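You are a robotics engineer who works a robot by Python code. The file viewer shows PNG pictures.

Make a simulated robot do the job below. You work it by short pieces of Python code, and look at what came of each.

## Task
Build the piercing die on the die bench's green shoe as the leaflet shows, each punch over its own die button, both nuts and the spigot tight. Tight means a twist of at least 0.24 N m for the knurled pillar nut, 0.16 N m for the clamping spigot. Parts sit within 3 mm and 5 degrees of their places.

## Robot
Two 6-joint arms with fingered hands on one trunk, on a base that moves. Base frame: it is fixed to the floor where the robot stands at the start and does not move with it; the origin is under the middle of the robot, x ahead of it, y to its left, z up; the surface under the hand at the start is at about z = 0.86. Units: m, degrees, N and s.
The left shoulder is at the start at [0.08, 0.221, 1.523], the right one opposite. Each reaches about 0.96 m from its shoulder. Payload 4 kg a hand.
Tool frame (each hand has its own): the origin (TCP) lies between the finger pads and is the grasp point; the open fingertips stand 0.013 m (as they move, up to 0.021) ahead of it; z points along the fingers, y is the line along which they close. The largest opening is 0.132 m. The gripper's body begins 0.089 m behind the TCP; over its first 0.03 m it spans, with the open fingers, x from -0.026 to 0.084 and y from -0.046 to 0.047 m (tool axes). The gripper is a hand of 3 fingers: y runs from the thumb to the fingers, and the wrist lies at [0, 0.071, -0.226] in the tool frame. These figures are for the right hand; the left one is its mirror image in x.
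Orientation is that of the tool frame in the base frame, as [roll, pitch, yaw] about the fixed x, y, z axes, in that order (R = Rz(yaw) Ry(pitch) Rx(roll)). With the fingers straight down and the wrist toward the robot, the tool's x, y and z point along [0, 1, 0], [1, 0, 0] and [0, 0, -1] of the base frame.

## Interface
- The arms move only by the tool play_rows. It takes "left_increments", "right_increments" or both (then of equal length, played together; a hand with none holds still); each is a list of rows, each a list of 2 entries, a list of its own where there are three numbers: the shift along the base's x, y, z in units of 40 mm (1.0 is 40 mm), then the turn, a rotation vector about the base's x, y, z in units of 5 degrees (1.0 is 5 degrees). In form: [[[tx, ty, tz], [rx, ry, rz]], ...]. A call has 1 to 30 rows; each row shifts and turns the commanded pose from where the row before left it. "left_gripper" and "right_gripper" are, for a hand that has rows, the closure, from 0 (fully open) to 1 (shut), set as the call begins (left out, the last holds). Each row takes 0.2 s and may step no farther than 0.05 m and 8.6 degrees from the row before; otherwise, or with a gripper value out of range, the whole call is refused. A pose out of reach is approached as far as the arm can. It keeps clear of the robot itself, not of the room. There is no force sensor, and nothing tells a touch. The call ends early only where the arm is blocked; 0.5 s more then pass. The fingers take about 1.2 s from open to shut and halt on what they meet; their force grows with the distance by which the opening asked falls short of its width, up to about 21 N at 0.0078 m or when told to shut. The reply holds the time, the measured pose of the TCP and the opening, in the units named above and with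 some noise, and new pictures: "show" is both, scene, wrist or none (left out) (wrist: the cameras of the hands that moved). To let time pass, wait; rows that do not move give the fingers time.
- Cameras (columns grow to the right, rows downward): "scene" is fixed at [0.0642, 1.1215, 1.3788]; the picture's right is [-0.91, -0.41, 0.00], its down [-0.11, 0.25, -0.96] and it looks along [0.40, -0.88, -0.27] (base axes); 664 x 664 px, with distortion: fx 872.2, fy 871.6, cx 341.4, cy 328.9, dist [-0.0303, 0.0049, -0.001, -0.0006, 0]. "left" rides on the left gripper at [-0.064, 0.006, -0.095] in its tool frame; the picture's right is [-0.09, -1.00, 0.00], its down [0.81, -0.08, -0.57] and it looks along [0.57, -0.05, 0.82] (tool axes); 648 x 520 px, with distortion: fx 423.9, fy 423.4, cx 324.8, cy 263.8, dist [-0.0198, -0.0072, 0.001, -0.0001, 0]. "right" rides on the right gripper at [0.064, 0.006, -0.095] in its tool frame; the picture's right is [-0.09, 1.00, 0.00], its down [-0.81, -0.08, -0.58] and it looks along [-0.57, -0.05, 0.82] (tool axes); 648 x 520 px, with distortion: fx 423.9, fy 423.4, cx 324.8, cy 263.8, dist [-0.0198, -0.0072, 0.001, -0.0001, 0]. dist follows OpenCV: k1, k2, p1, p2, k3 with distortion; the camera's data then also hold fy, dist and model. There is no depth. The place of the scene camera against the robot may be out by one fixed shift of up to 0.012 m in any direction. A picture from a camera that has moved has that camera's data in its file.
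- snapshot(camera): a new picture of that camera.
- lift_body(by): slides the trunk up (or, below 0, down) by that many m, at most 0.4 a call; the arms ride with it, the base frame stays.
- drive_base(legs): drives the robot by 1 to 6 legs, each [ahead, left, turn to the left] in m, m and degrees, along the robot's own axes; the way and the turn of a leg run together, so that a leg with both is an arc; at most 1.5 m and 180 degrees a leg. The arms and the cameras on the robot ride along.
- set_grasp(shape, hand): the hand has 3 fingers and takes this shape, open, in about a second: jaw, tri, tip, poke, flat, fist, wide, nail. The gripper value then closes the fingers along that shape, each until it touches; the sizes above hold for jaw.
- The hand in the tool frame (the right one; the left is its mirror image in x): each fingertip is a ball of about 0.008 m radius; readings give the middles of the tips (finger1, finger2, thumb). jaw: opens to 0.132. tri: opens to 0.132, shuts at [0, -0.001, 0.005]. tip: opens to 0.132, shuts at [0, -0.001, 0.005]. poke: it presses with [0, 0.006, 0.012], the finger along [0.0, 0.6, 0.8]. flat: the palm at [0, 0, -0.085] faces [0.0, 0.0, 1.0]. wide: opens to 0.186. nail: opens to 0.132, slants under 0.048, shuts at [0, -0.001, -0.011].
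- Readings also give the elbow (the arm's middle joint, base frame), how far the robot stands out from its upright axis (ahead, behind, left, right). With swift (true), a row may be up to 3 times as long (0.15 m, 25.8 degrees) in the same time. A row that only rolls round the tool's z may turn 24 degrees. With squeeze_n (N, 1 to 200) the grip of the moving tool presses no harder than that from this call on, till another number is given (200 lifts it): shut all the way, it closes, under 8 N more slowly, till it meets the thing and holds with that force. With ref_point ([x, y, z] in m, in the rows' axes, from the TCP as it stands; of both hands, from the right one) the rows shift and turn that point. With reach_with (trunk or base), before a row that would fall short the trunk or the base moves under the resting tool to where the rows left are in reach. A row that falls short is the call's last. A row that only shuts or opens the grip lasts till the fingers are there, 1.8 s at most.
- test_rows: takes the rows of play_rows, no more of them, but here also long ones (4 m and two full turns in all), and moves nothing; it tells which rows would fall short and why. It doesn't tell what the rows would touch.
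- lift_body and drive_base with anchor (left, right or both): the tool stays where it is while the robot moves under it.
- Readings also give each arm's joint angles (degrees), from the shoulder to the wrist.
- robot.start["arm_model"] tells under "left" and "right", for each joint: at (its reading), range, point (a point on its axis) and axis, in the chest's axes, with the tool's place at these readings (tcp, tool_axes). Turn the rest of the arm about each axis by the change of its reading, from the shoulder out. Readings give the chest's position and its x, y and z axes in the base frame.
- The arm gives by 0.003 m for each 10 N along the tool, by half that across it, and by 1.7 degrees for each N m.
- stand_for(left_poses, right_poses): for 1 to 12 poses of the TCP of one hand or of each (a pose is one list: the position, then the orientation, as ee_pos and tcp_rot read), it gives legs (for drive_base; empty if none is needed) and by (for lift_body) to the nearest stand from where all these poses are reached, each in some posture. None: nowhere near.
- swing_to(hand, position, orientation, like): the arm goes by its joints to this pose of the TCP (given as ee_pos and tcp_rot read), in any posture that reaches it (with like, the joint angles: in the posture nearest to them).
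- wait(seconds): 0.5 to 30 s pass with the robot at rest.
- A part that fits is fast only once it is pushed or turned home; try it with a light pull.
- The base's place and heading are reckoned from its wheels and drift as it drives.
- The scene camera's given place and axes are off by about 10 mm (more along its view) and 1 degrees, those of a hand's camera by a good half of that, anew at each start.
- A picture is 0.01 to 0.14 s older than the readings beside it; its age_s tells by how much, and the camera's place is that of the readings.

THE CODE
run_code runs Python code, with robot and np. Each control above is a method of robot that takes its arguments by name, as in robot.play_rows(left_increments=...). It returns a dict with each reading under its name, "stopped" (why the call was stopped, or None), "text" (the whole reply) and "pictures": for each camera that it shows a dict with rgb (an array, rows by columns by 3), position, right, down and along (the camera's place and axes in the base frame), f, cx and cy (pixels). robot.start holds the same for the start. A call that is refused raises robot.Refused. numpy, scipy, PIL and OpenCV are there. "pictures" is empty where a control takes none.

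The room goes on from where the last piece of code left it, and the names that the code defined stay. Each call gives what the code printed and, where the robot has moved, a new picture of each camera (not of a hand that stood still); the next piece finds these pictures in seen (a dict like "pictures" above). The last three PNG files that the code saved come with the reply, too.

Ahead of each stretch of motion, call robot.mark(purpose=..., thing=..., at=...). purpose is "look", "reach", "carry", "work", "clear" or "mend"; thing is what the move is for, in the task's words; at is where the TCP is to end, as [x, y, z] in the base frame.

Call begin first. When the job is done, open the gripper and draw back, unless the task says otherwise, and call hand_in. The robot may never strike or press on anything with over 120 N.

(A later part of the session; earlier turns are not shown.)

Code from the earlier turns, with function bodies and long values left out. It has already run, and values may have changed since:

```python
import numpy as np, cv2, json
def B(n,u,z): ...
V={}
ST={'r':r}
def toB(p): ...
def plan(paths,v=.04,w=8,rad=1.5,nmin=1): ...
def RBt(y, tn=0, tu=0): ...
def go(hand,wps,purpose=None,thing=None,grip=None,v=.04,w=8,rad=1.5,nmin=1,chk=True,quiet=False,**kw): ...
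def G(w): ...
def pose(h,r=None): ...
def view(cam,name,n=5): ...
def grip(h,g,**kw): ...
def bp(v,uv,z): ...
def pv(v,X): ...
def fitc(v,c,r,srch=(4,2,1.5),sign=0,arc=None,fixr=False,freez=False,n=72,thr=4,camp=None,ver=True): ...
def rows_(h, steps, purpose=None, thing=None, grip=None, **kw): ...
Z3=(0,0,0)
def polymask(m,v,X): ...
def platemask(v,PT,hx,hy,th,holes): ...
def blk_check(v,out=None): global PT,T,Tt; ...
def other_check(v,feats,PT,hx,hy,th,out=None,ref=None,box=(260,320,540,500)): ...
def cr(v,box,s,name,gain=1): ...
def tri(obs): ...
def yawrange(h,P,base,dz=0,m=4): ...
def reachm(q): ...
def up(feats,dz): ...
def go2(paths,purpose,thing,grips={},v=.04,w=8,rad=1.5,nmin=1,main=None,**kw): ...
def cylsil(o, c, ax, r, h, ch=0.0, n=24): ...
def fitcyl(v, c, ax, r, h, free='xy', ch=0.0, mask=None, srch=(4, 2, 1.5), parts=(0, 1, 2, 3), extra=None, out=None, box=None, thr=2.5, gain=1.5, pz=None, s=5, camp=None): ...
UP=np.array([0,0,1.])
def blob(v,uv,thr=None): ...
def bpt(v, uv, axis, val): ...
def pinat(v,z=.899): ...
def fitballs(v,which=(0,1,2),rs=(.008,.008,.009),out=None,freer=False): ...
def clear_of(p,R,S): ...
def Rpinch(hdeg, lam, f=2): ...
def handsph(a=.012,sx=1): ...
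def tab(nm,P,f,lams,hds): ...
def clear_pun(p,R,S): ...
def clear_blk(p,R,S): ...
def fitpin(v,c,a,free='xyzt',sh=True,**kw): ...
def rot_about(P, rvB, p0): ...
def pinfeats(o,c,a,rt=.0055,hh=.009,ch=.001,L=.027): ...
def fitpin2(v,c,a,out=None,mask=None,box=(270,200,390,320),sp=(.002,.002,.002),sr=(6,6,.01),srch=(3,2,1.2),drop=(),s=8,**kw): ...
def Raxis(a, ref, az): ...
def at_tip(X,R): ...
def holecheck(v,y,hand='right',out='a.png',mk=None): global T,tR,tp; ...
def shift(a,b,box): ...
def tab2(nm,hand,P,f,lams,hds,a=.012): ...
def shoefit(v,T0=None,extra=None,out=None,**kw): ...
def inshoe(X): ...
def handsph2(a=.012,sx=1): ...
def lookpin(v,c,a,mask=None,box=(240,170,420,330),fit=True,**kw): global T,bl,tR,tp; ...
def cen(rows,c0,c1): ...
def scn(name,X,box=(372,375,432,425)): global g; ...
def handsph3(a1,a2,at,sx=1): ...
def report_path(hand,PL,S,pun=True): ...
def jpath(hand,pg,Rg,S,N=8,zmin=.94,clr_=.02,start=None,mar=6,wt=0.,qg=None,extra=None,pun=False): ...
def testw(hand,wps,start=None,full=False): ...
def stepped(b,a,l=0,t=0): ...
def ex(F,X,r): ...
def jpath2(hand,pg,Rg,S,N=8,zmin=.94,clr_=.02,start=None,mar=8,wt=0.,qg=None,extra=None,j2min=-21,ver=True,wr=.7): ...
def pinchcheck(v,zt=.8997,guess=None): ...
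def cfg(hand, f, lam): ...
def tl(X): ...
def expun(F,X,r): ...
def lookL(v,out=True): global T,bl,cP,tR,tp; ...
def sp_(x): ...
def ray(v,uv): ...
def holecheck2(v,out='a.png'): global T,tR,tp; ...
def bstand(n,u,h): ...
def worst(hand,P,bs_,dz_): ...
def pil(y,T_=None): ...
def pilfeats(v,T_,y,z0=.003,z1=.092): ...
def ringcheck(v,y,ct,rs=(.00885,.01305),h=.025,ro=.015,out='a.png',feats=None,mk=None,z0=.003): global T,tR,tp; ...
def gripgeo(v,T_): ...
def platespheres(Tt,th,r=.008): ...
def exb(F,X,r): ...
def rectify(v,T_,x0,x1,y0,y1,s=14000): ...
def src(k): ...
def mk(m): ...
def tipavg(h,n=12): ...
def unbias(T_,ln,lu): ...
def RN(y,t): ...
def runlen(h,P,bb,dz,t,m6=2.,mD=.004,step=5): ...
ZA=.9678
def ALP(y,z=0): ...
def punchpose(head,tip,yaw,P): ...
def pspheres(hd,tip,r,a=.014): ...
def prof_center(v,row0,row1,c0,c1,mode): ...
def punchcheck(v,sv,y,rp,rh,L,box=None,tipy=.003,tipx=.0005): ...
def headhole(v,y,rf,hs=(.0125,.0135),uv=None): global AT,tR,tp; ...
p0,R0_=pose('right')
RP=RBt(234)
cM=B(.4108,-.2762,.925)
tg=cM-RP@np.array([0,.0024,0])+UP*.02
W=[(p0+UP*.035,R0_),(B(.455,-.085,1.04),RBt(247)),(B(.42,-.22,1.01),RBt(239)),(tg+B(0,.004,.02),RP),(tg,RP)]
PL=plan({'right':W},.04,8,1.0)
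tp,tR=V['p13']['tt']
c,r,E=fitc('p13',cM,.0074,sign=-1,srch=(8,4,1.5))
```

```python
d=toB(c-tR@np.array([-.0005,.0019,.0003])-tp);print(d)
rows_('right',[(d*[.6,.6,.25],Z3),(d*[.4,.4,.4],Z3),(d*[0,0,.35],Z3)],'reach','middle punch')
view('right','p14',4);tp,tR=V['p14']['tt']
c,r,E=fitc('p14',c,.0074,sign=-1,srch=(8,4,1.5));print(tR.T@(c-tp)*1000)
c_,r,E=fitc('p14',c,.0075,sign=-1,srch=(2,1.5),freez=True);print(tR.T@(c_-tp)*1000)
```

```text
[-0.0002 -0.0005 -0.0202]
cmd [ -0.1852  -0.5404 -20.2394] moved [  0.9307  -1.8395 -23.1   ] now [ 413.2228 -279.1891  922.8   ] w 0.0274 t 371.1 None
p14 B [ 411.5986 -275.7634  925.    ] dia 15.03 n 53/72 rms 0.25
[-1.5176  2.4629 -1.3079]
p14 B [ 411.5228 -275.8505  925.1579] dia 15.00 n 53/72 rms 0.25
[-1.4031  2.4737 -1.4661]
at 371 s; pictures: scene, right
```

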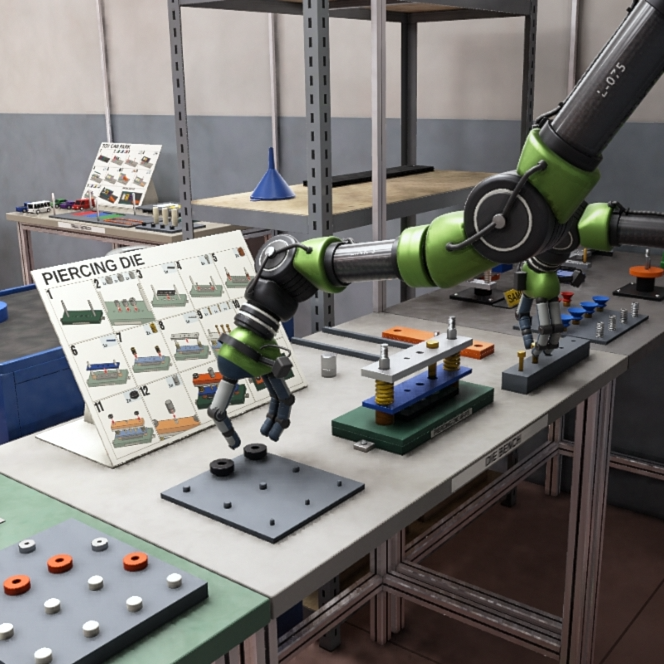

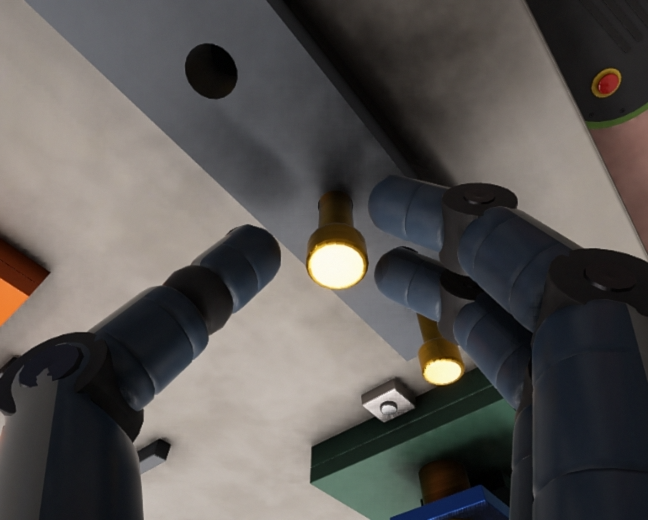

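```python
rows_('right',[(toB(tR@np.array([-.0012,.0003,-.0012])),Z3)],'reach','middle punch')
grip('right',1,squeeze_n=9)
view('right','p15',3);tp,tR=V['p15']['tt']
c_,r,E=fitc('p15',tp+tR@np.array([-.0005,.002,0]),.0075,sign=-1,srch=(6,3,1.5),freez=True);h15=tR.T@(c_-tp);print(h15*1000)
if abs(h15[0])<.002 and abs(h15[2])<.0022:
    rows_('right',[((0,0,z),Z3) for z in(.002,.005,.008,.012,.016,.018,.010)],'carry','middle punch')
    view('right','p16',5);tp,tR=V['p16']['tt'];print(ST['r']['right_fingertips'])
    c2,r2,E=fitc('p16',tp+tR@h15,.0075,sign=-1,srch=(8,4,1.5),freez=True);print(tR.T@(c2-tp)*1000);cr('p16',(250,130,420,320),5,'a.png',1.5)
    view('scene','S77',12);cr('S77',(500,280,580,370),11,'b.png',1.3)
```

```text
cmd [0.4582 1.1445 1.2042] moved [0.8822 1.5336 2.2   ] now [ 414.105  -277.6556  925.    ] w 0.0274 t 371.5 None
w 0.0095 [[0.0115, 0.012, 0.0049], [-0.0114, 0.0129, 0.0058], [0.0006, -0.0113, 0.0029]] None 373.2
p15 B [ 410.9499 -274.2626  924.9349] dia 15.00 n 54/72 rms 0.28
[-0.8996  3.6379 -0.8505]
cmd [ 0.  0. 71.] moved [-0.1596 -0.6516 71.    ] now [ 413.901  -278.1121  996.    ] w 0.0095 t 375.1 None
[[0.0115, 0.012, 0.0049], [-0.0114, 0.0129, 0.0058], [0.0006, -0.0113, 0.0029]]
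p16 B [ 411.5037 -275.231   996.521 ] dia 15.00 n 64/72 rms 0.32
[-1.133   3.6482 -0.4163]
at 375 s; pictures: scene, right, a.png, b.png
```

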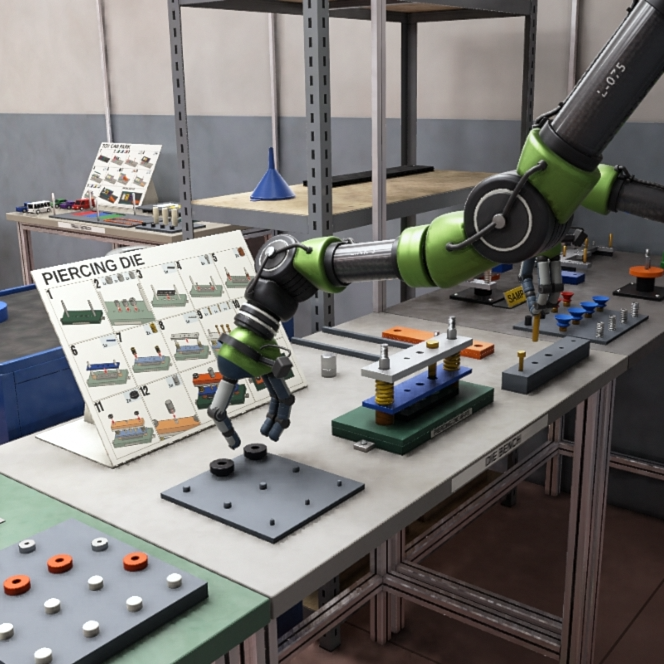

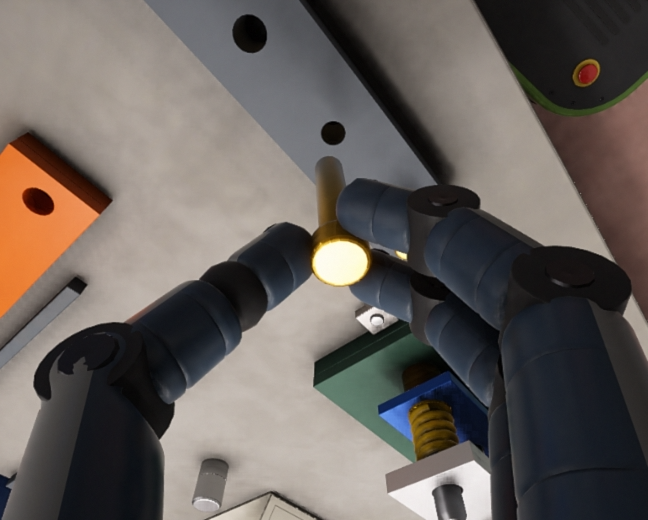

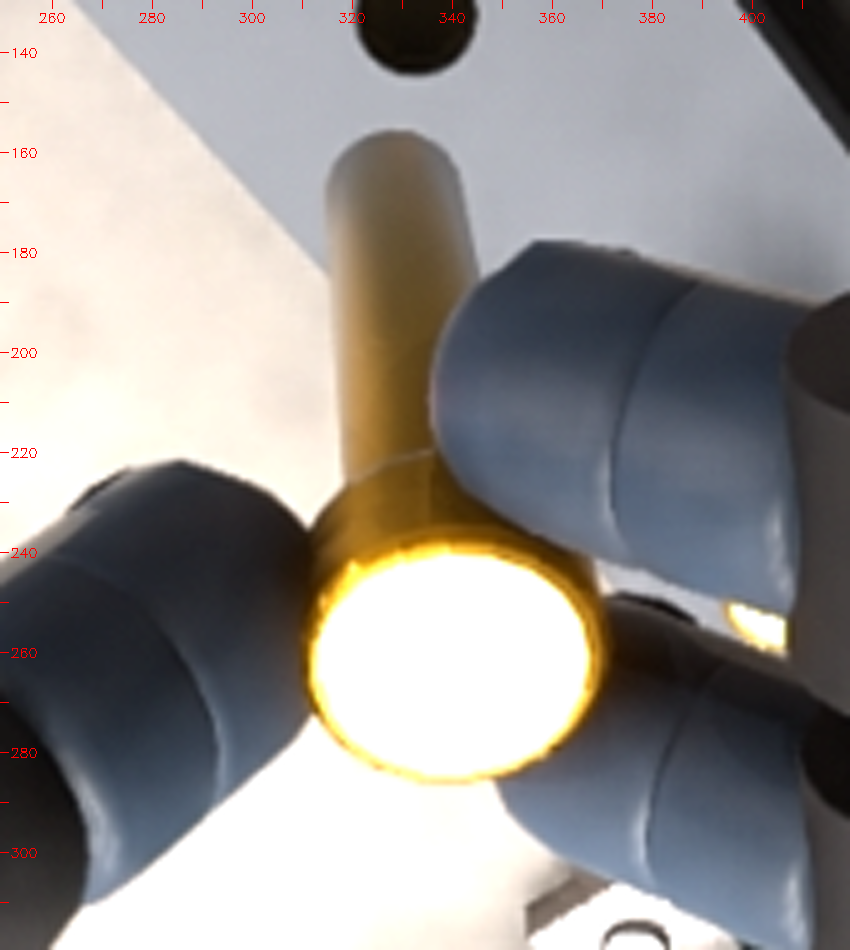

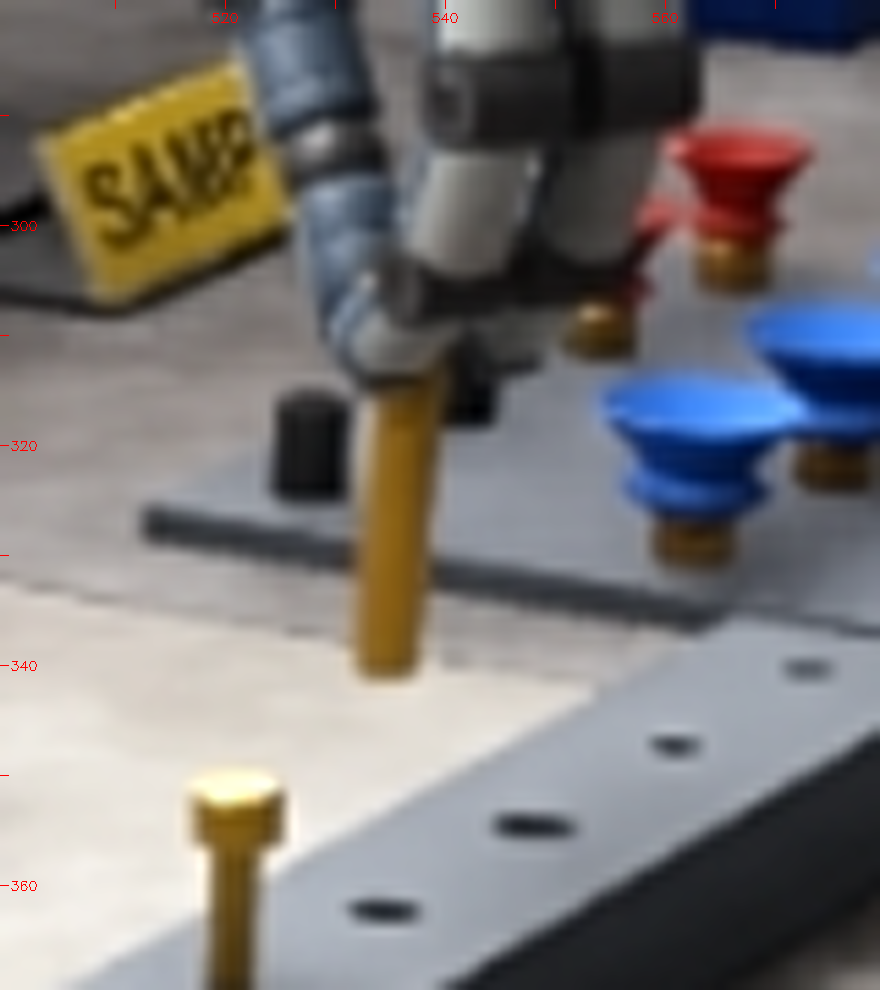

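```python
hd=tR.T@(c2-tp)
hb,rh,_=fitc('p16',bp('p16',(333,132.5),.8905),.0058,sign=1,srch=(4,2,1.5));so=pv('S77',hb[None])[0]-[534.4,362.4]
for L in(.063,.0645,.066):
    g=bp('p16',(328.8,168.5),tp[2]-L);ct_,r_,E=fitc('p16',g,.0055,arc=(185,355),srch=(4,2,1.5),thr=2,ver=False);print(L,'dia %.2f'%(r_*2000),'tip tool',tR.T@(ct_-tp)*1000,'scene',pv('S77',ct_[None])-so,'obs 534.7 340.4')
    if L==.0645: tip=tR.T@(ct_-tp)
pg,Rg=punchpose(hd,tip,255,ALP(0,.009)+B(.0003,.0003,0));p0,R0_=pose('right');print(toB(pg),hd,tip)
W=[(B(.418,-.225,1.04),RBt(239)),(B(.432,-.10,1.06),RBt(248)),(pg+B(-.02,-.012,.012),Rg),(pg,Rg)]
SPP=pspheres(hd,tip,.0055);PL=plan({'right':W},.035,7,1.2);report_path('right',PL,SPP,False)
print([np.round(toB(p+R@tip),3).tolist() for p,R in PL['right']])
```

```text
p16 B [ 410.9381 -277.1374  890.5   ] dia 11.55 n 72/72 rms 0.07
0.063 dia 10.78 tip tool [ 0.5105  0.7012 63.0004] scene [[534.7308 339.0483]] obs 534.7 340.4
0.0645 dia 10.88 tip tool [-0.1009  0.6352 64.5013] scene [[534.3642 339.8904]] obs 534.7 340.4
0.066 dia 10.98 tip tool [-0.7123  0.5692 66.0022] scene [[533.9978 340.7322]] obs 534.7 340.4
[ 0.4893 -0.005   1.0412] [-0.0011  0.0036 -0.0004] [-0.0001  0.0006  0.0645]
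right 11 margins [20, 19, 17, 16, 16, 18, 20, 22, 22, 23, 24, 25] end [ -29.    5.    0.  108.  -30.  -90. -130.]
pil [157, 148, 130, 108, 86, 64, 43, 32, 40, 59, 74, 72]
zmin [0.933, 0.943, 0.961, 0.975, 0.984, 0.989, 0.993, 0.995, 0.994, 0.989, 0.984, 0.978]
max joint step [6. 4. 0. 5. 2. 4. 2.] j6 [-73. -75. -79. -84. -87. -90. -92. -93. -93. -92. -91. -90.]
[[0.413, -0.278, 0.932], [0.414, -0.266, 0.941], [0.416, -0.243, 0.959], [0.419, -0.214, 0.973], [0.422, -0.183, 0.982], [0.426, -0.151, 0.987], [0.43, -0.119, 0.992], [0.438, -0.087, 0.993], [0.449, -0.056, 0.992], [0.464, -0.028, 0.988], [0.478, -0.008, 0.982], [0.486, -0.003, 0.977]]
at 375 s; pictures: none, as the robot has not moved
```

```python
go('right',W,'carry','middle punch',v=.035,w=7,rad=1.2)
tp,tR=punchcheck('p17','S78',0,.0055,.0061,.0645,tipx=tip[0],tipy=tip[1])
c2,r2,E=fitc('p17',tp+tR@hd,.0075,sign=-1,srch=(6,3,1.5),freez=True);print(tR.T@(c2-tp)*1000)
```

```text
right B [ 0.4881 -0.0034  1.0413] byaw 254.97 z [-0.0395  0.0263 -0.9989] w 0.0086 [-29.4, 4.9, 0.0, 108.1, -30.1, -89.3, -129.6]
t 377.8 stopped None base [-0.0115, -0.0525, -1.1] chest z 1.5424
  err mm [-1.2554  1.6265  0.1126] deg [-0.0759 -0.0514 -0.0123]
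p17 B [ 485.9046   -0.907  1040.4821] dia 15.00 n 59/72 rms 0.30
[-1.8356  2.6814  0.9726]
at 378 s; pictures: scene, right, a.png, b.png
```

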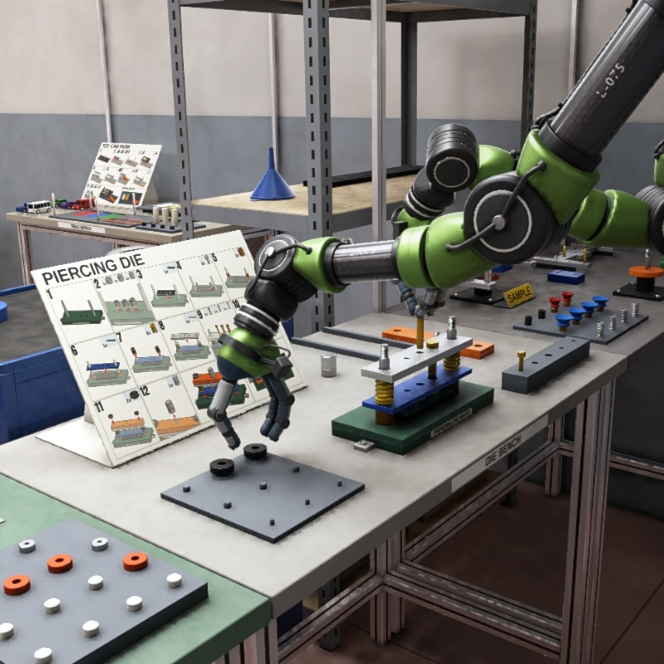

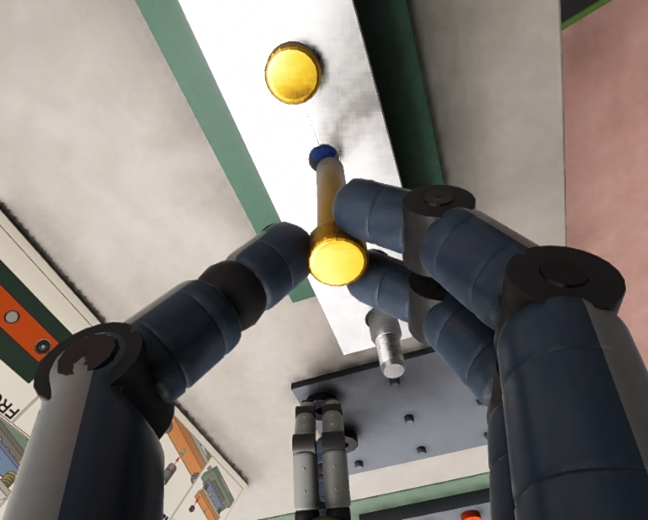

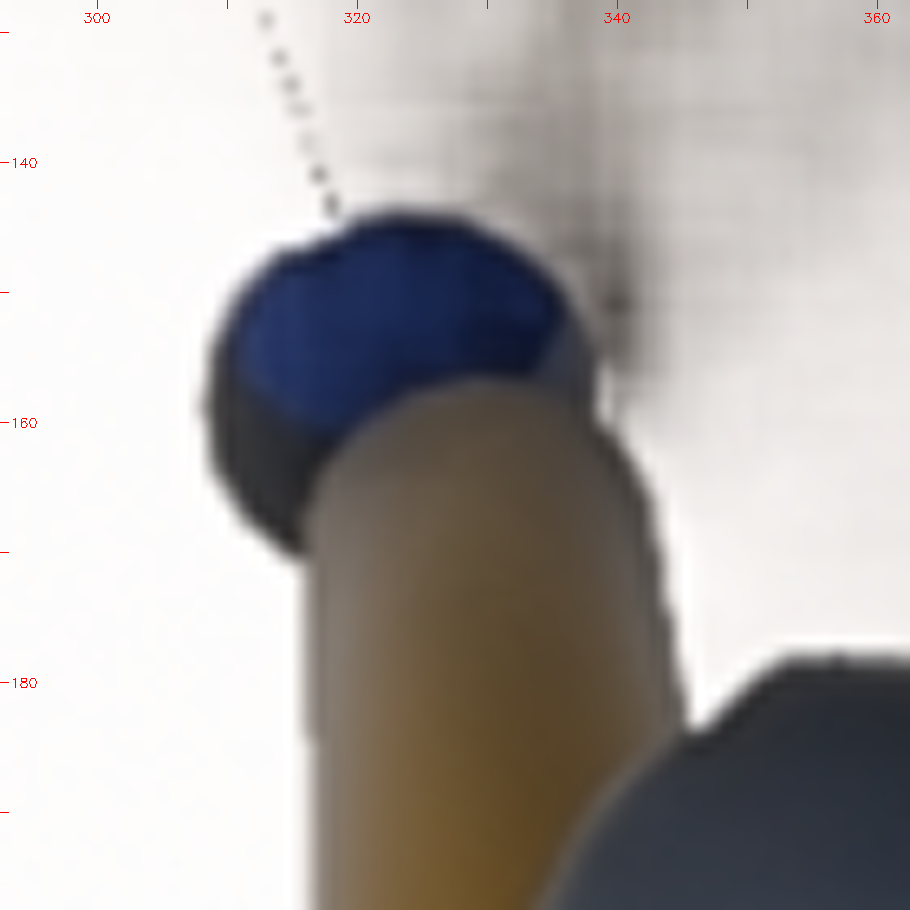

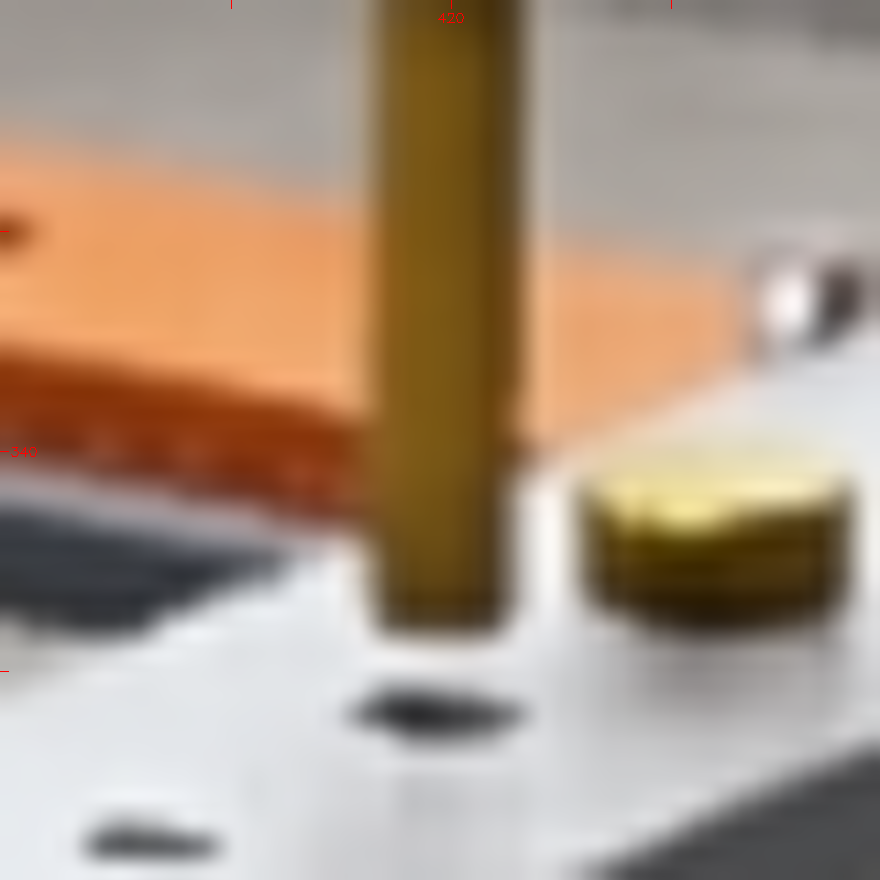

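```python
def tiphole(v,sv,uvh,uvt,rh,rp,Ls,arch=(150,330),arct=(200,355)):
    tp,tR=V[v]['tt'];out={}
    ho,r_,_=fitc(v,bp(v,uvh,ZA),rh,sign=1,arc=arch,srch=(3,2,1.5))
    for L in Ls:
        g=bp(v,uvt,(tp+tR@[0,.001,L])[2]);ct_,r_,E=fitc(v,g,rp,arc=arct,srch=(3,2,1.5),thr=2,ver=False);out[L]=(toB(ct_-ho),tR.T@(ct_-tp))
        print(L,'dia %.2f'%(r_*2000),'tip tool',np.round(tR.T@(ct_-tp)*1000,2),'tip-hole',np.round(toB(ct_-ho)*1000,2),'scene d',np.round(pv(sv,ct_[None])-pv(sv,ho[None]),2))
    return ho,out
ho,o_=tiphole('p17','S78',(323,158),(329.6,169.5),.0061,.0055,(.064,.065,.066),arch=(110,345))
print(prof_center('S78',350,354,413,426,'dark'));print(np.round(V['S78']['rgb'][345:348,414:426].mean((0,2))),np.round(V['S78']['rgb'][345:352,418:421].mean((1,2))))
```

```text
p17 B [486.2375  -2.6547 967.8   ] dia 12.57 n 44/72 rms 0.19
0.064 dia 10.75 tip tool [-0.31  1.05 64.01] tip-hole [-1.64  1.51  9.62] scene d [[ 0.46 -5.52]]
0.065 dia 10.82 tip tool [-0.72  1.01 65.01] tip-hole [-1.54  1.92  8.62] scene d [[ 0.26 -4.85]]
0.066 dia 10.89 tip tool [-1.13  0.97 66.02] tip-hole [-1.43  2.34  7.62] scene d [[ 0.05 -4.18]]
(np.float64(419.54836487912047), np.float64(352.00138621284907))
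[222. 229. 180.  91.  61.  59.  57.  52.  67. 155. 230. 228.] [ 64.  60.  53.  88. 202. 221. 133.]
at 378 s; pictures: none, as the robot has not moved
```

```python
rows_('right',[((.0011,-.0015,-.002),Z3),((.0004,-.0005,-.002),Z3),((0,0,-.001),Z3)],'carry','middle punch')
tp,tR=punchcheck('p18','S79',0,.0055,.0061,.0653,tipx=-.0008,tipy=.001)
```

```text
cmd [ 1.5 -2.  -5. ] moved [ 2.2427 -1.7465 -6.2   ] now [ 490.4382   -6.0956 1036.3   ] w 0.0086 t 378.9 None
at 379 s; pictures: scene, right, a.png, b.png
```

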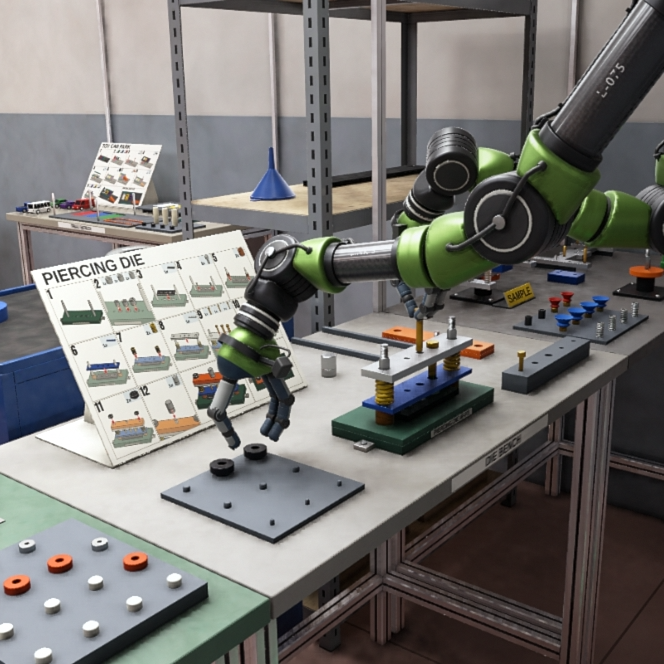

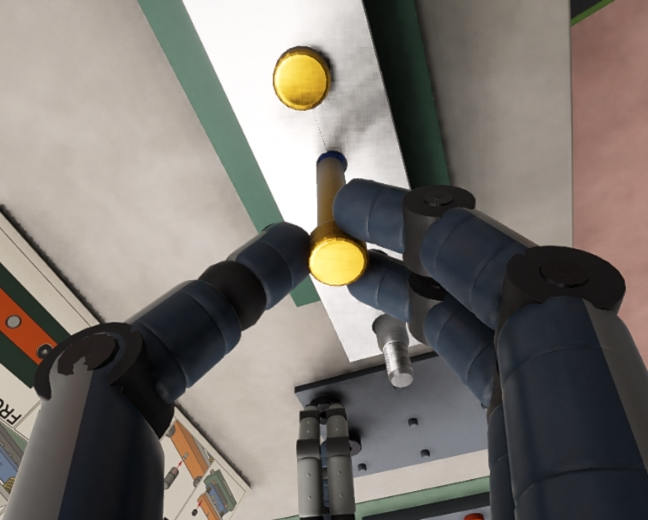

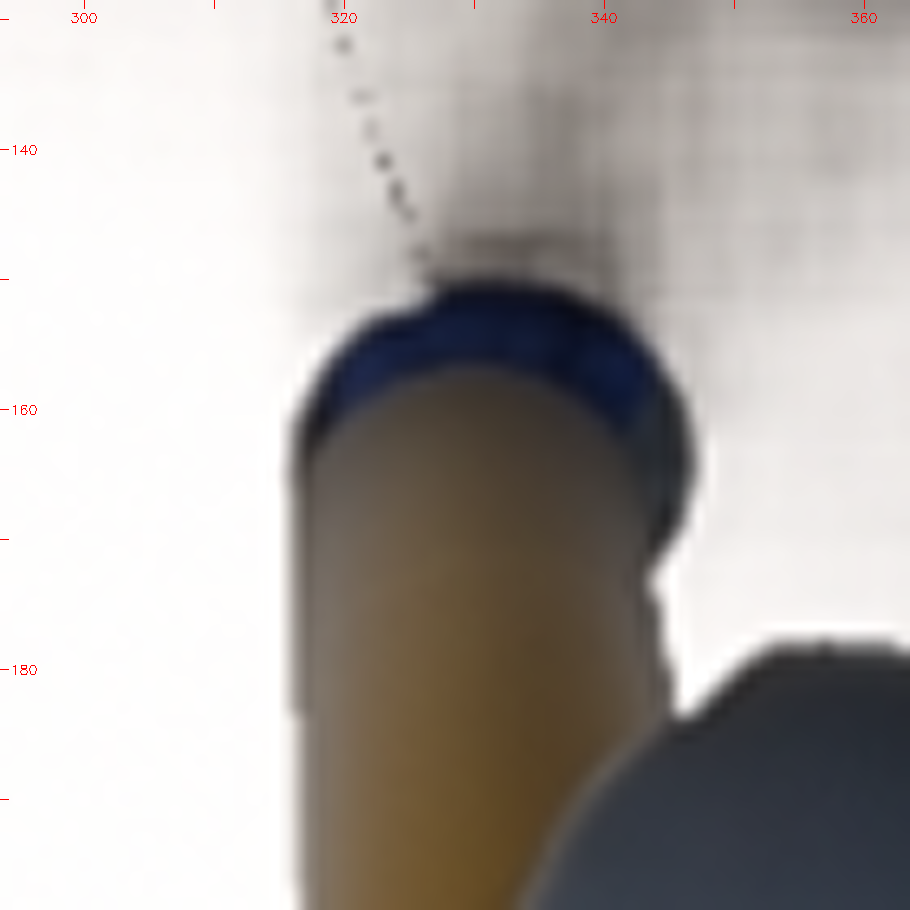

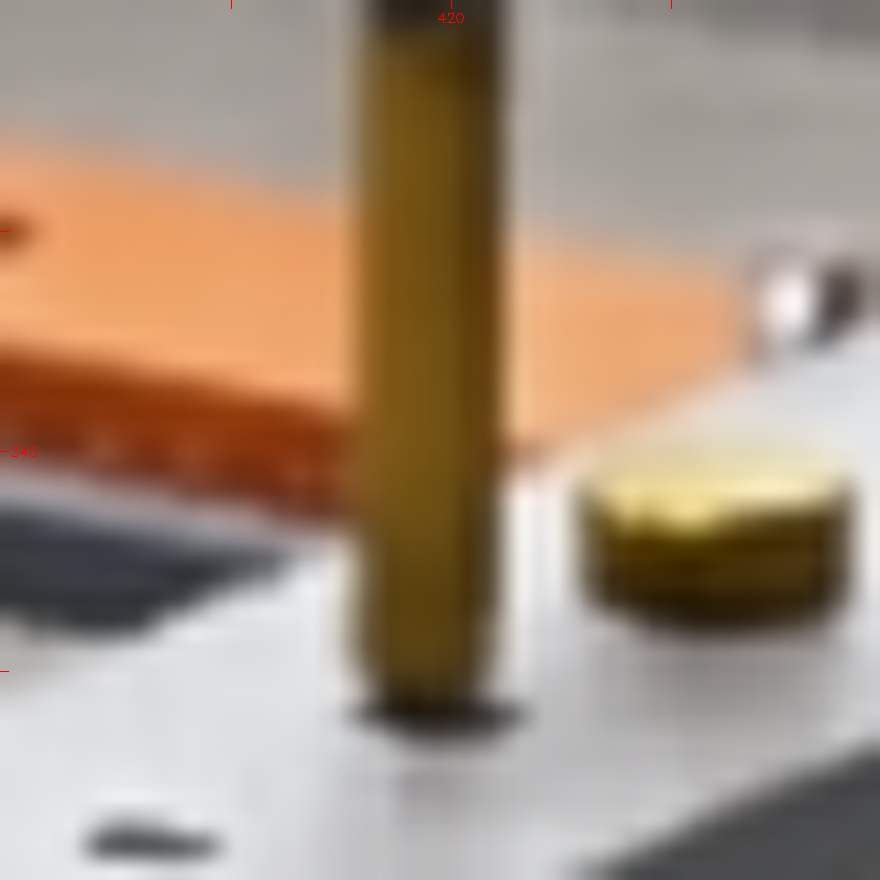

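```python
ho,o_=tiphole('p18','S79',(331.4,164),(329.6,169.5),.0061,.0055,(.0653,),arch=(180,380))
d=o_[.0653][0]
rows_('right',[((-d[0]*.9,-d[1]*.9,-.0005),Z3),((0,0,-.001),Z3)]+[((0,0,-z),Z3) for z in(.002,.002,.003,.003)],'carry','middle punch')
view('right','p19',4);tp,tR=V['p19']['tt']
c2,r2,E=fitc('p19',tp+tR@hd,.0075,sign=-1,srch=(8,4,1.5),freez=True);print(tR.T@(c2-tp)*1000);cr('p19',(270,140,400,300),6,'a.png',1.0)
view('scene','S80',8);cr('S80',(390,300,460,395),11,'b.png',1.1)
```

```text
p18 B [486.3709  -3.6337 967.8   ] dia 12.65 n 38/72 rms 0.15
0.0653 dia 10.49 tip tool [-0.66  1.03 65.31] tip-hole [0.99 0.03 3.3 ] scene d [[-0.54 -2.13]]
cmd [ -0.8943  -0.0278 -11.5   ] moved [ -1.8085  -0.616  -12.2   ] now [ 488.6297   -6.7116 1024.1   ] w 0.0086 t 380.4 None
p19 B [ 487.2041   -4.3774 1024.2759] dia 15.00 n 60/72 rms 0.31
[-1.8001  2.6798  0.9639]
at 380 s; pictures: scene, right, a.png, b.png
```

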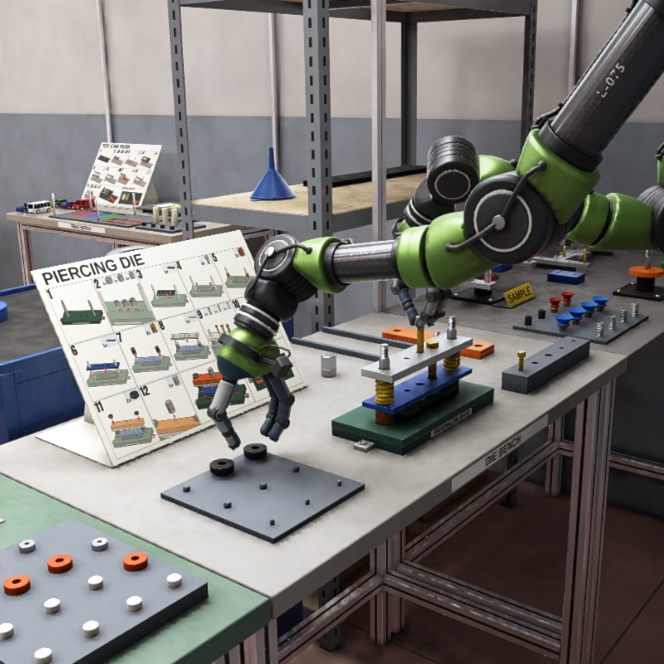

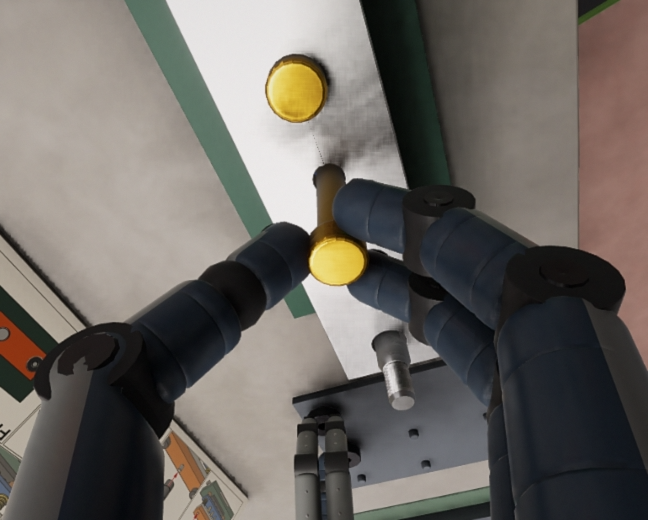

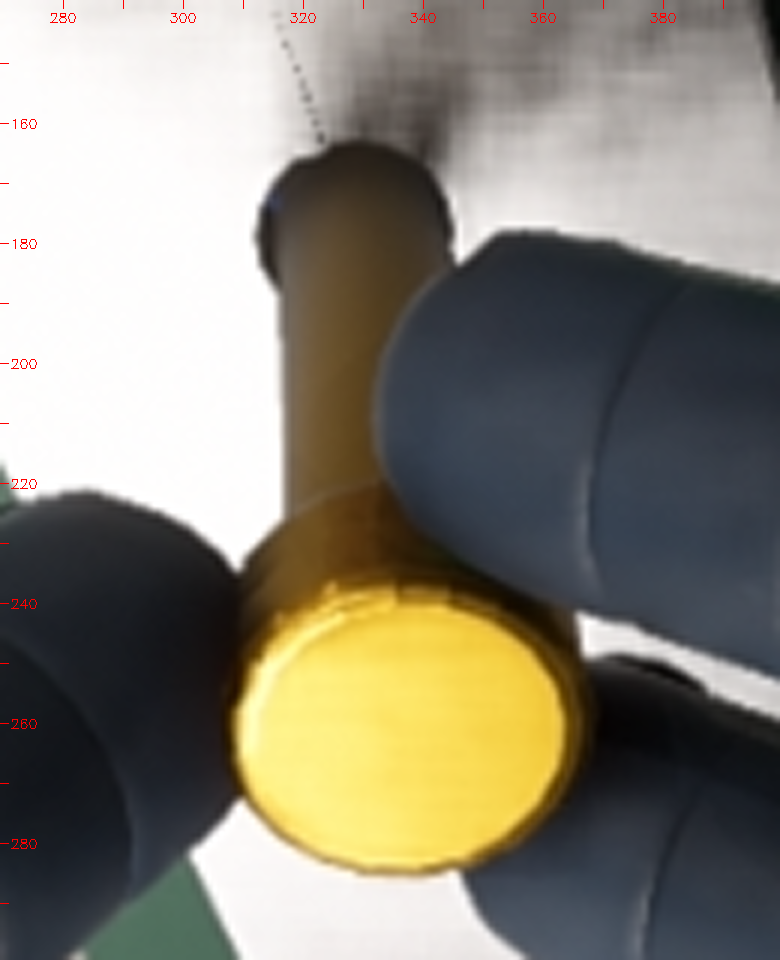

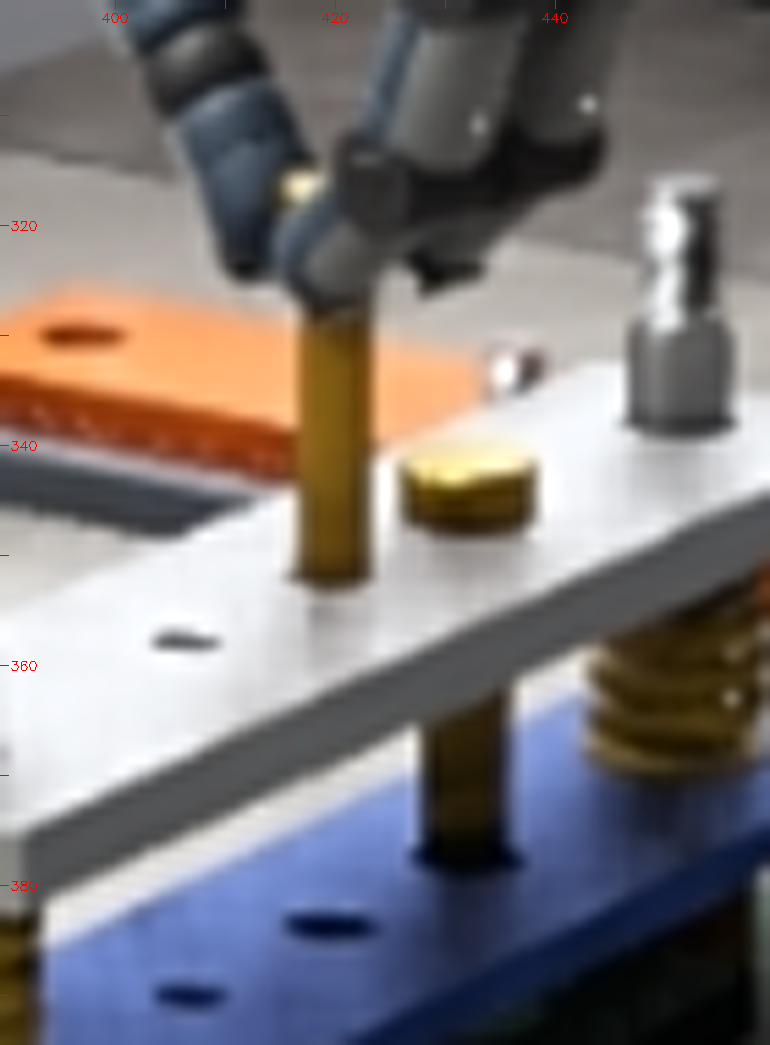

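```python
print(toB(tp))
rows_('right',[((.0004*(i==0),.0003*(i==0),-z),Z3) for i,z in enumerate((.004,.007,.010,.010,.006,.003))],'carry','middle punch')
view('right','p20',4);tp,tR=V['p20']['tt'];print(toB(tp),ST['r']['right_fingertips'])
hole=headhole('p20',0,.0075,hs=(.014,.015,.016),uv=(337,261.5))
view('scene','S81',10);cr('S81',(390,325,460,395),14,'b.png',1.2)
```

```text
[ 0.4894 -0.0068  1.0251]
cmd [  0.4   0.3 -40. ] moved [  1.7642   0.811  -39.1   ] now [490.3939  -5.9006 985.    ] w 0.0086 t 382.0 None
[ 0.4904 -0.0039  0.9853] [[0.0115, 0.0114, 0.0047], [-0.012, 0.012, 0.0049], [-0.0003, -0.0124, 0.0043]]
hole tool [-1.0022  2.5341 17.7238] [ 0.4876 -0.0018  0.9677] tool z [-0.036   0.0244 -0.9991] byaw 254.93639595318248
0.014 dia 15.84 head-hole B [ 1.4922  2.4434 14.    ] tool [-3.9478  2.3021  3.7429]
0.015 dia 15.68 head-hole B [ 1.2933  1.755  15.    ] tool [-3.2457  2.3566  2.7342]
0.016 dia 15.52 head-hole B [ 1.0945  1.0666 16.    ] tool [-2.5435  2.4112  1.7255]
at 382 s; pictures: scene, right, b.png
```

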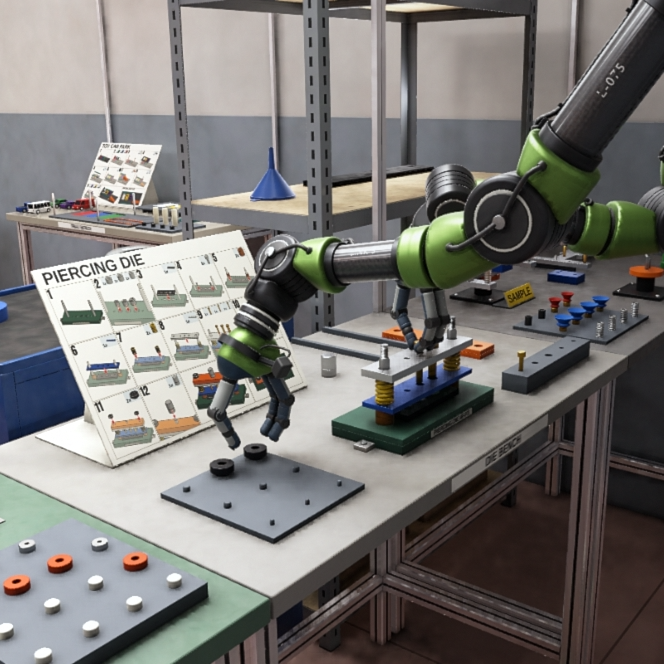

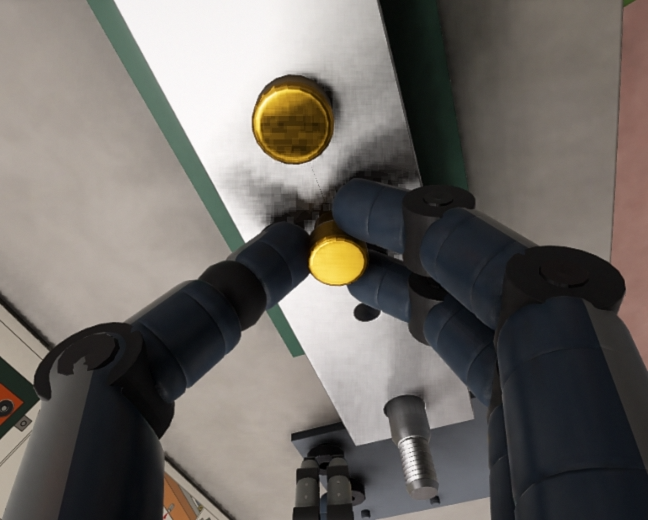

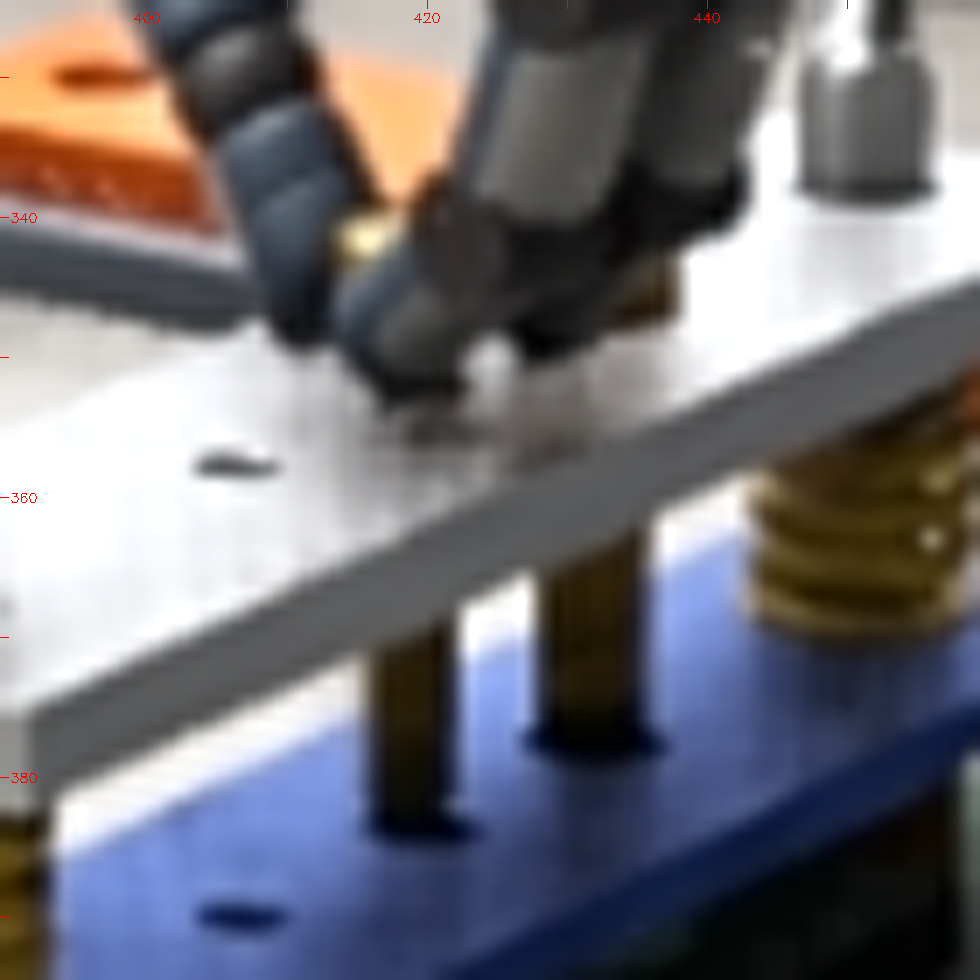

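```python
rows_('right',[((-.0008,-.0005,-.0012),Z3),(Z3,Z3)],'carry','middle punch')
robot.mark(purpose='clear',thing='middle punch',at=[float(x) for x in pose('right')[0]])
rows_('right',[(Z3,Z3)]*3,grip=G(.015))
view('right','p21',4);print(ST['r']['right_fingertips'])
hole=headhole('p21',0,.0075,hs=(.010,.013))
view('scene','S82',10);cr('S82',(390,325,460,395),14,'b.png',1.2);cr('p21',(280,180,390,300),8,'a.png',1.0)
```

```text
cmd [-0.8 -0.5 -1.2] moved [-1.7774 -0.3013 -1.1   ] now [488.6165  -6.2019 983.9   ] w 0.0087 t 382.6 None
cmd [0 0 0] moved [ 0.6959 -0.3546  0.3   ] now [489.3123  -6.5565 984.2   ] w 0.014 t 384.1 None
[[0.0124, 0.0141, 0.0046], [-0.0114, 0.0154, 0.0053], [0.0001, -0.0138, 0.0027]]
hole tool [-2.4464  0.904  16.667 ] [ 0.4875 -0.0021  0.9682] tool z [-0.0359  0.0259 -0.999 ] byaw 254.8877124875618
0.01 dia 16.43 head-hole B [-0.2581  2.8191 10.    ] tool [-5.257   2.2996  6.7591]
0.013 dia 15.94 head-hole B [-0.8475  0.7701 13.    ] tool [-3.1725  2.4601  3.7301]
at 384 s; pictures: scene, right, b.png, a.png
```

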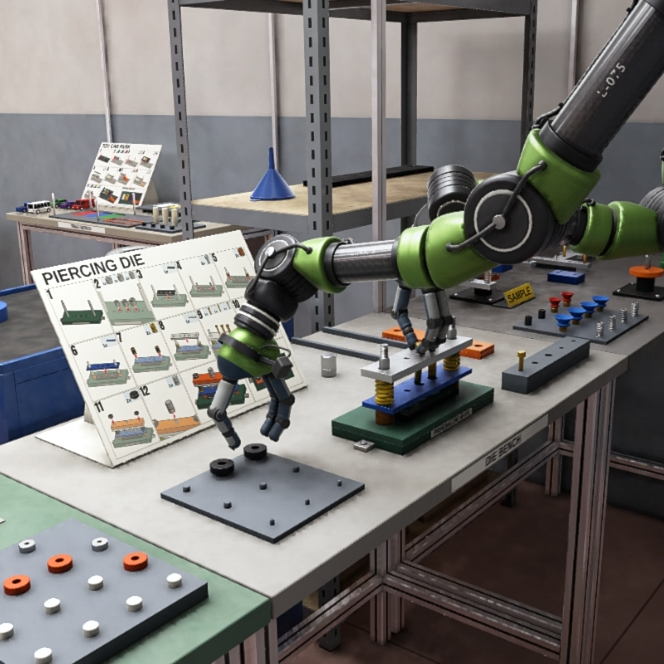

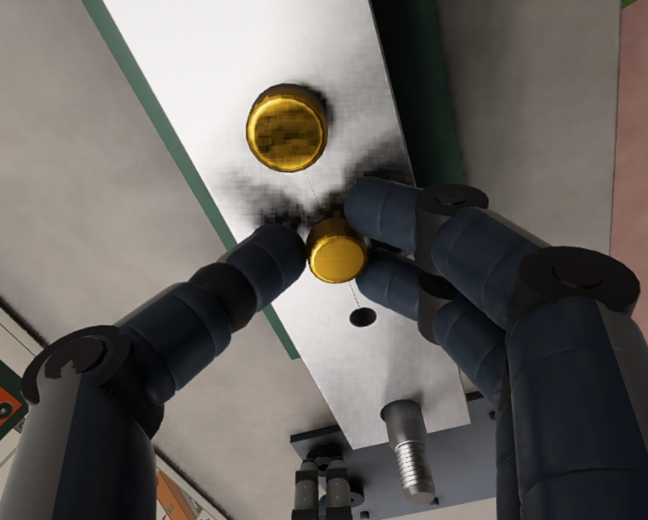

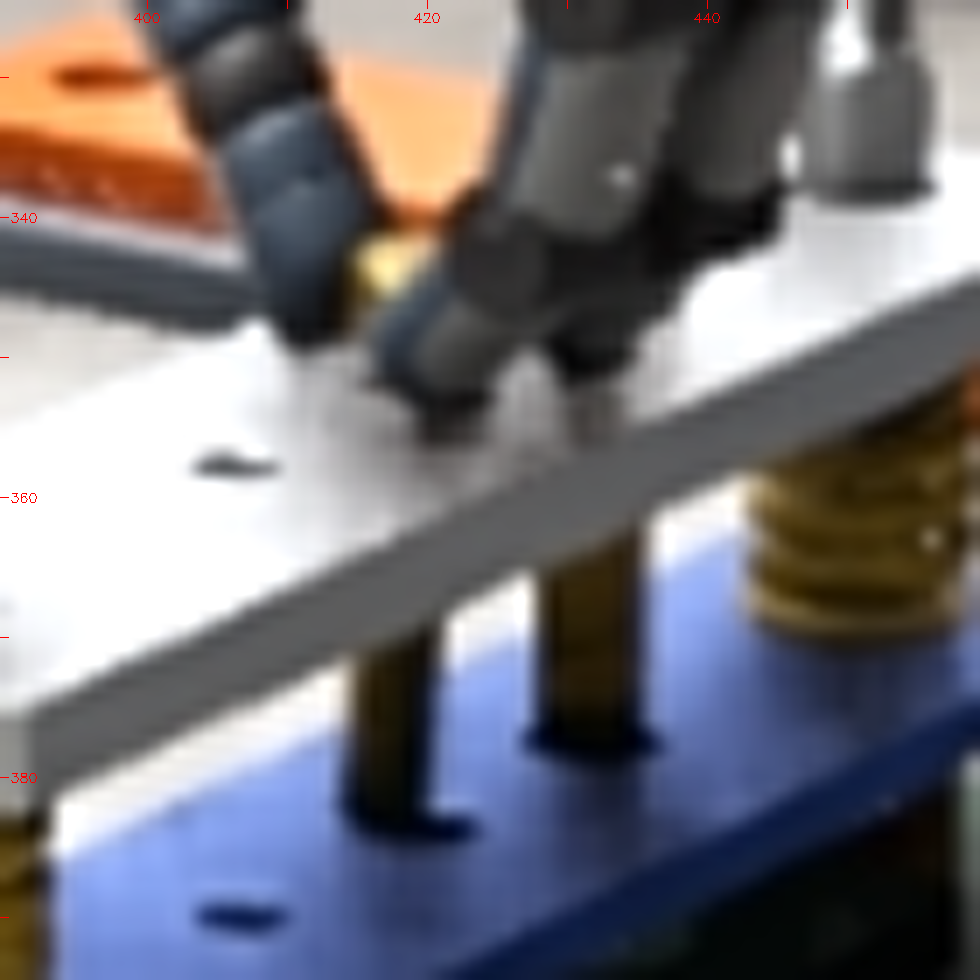

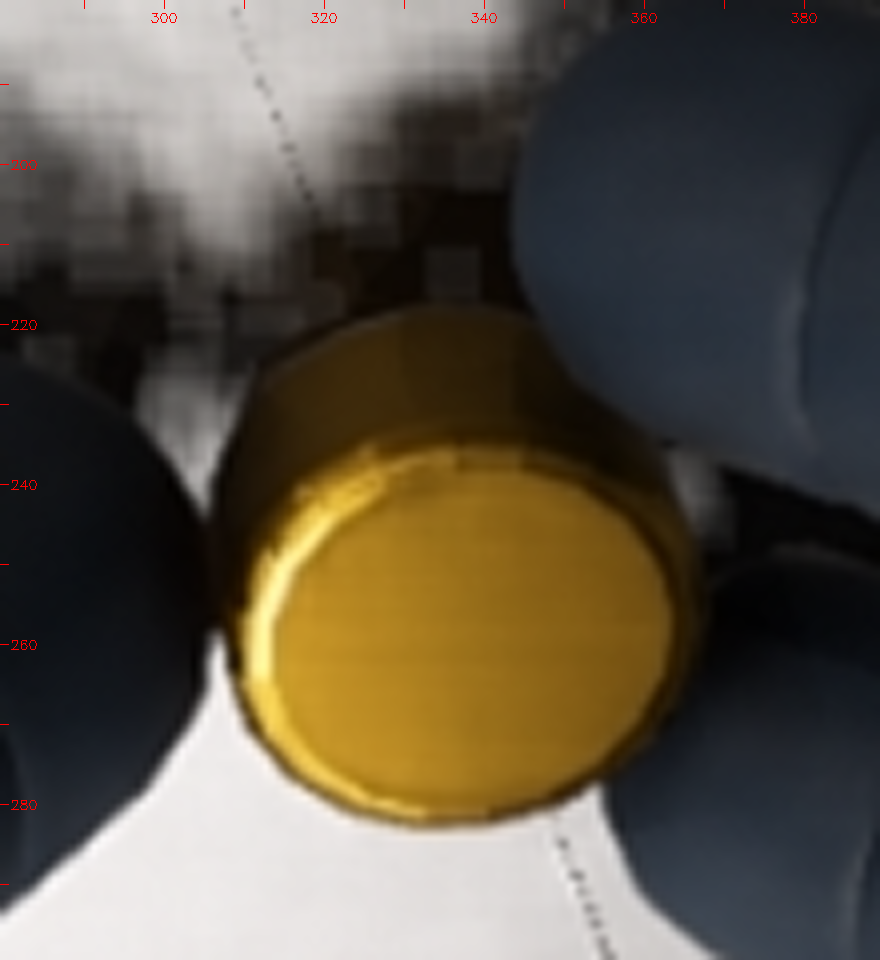

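```python
rows_('right',[((.0008,.0001,.0006),Z3),((.0008,.0001,0),Z3),((.0007,0,0),Z3),((.0005,0,0),Z3),(Z3,Z3),(Z3,Z3)],'mend','middle punch')
view('right','p22',4);print(ST['r']['right_fingertips'])
hole=headhole('p22',0,.0075,hs=(.010,.013))
view('scene','S83',10);cr('S83',(390,325,460,395),14,'b.png',1.2);cr('p22',(280,180,390,300),8,'a.png',1.0)
```

```text
cmd [2.8 0.2 0.6] moved [ 0.7623 -0.6472  0.9   ] now [490.0746  -7.2037 985.1   ] w 0.014 t 385.5 None
[[0.0122, 0.0153, 0.0049], [-0.0114, 0.0154, 0.0053], [-0.0005, -0.0156, 0.004]]
hole tool [-1.5966  3.3051 17.7691] [ 0.4871 -0.0025  0.9673] tool z [-0.0357  0.0255 -0.999 ] byaw 254.9484117047573
0.01 dia 16.26 head-hole B [ 1.3907  2.0903 10.    ] tool [-4.1293  2.915   7.7823]
0.013 dia 15.79 head-hole B [ 0.837   0.0886 13.    ] tool [-2.0987  3.0544  4.754 ]
at 386 s; pictures: scene, right, b.png, a.png
```

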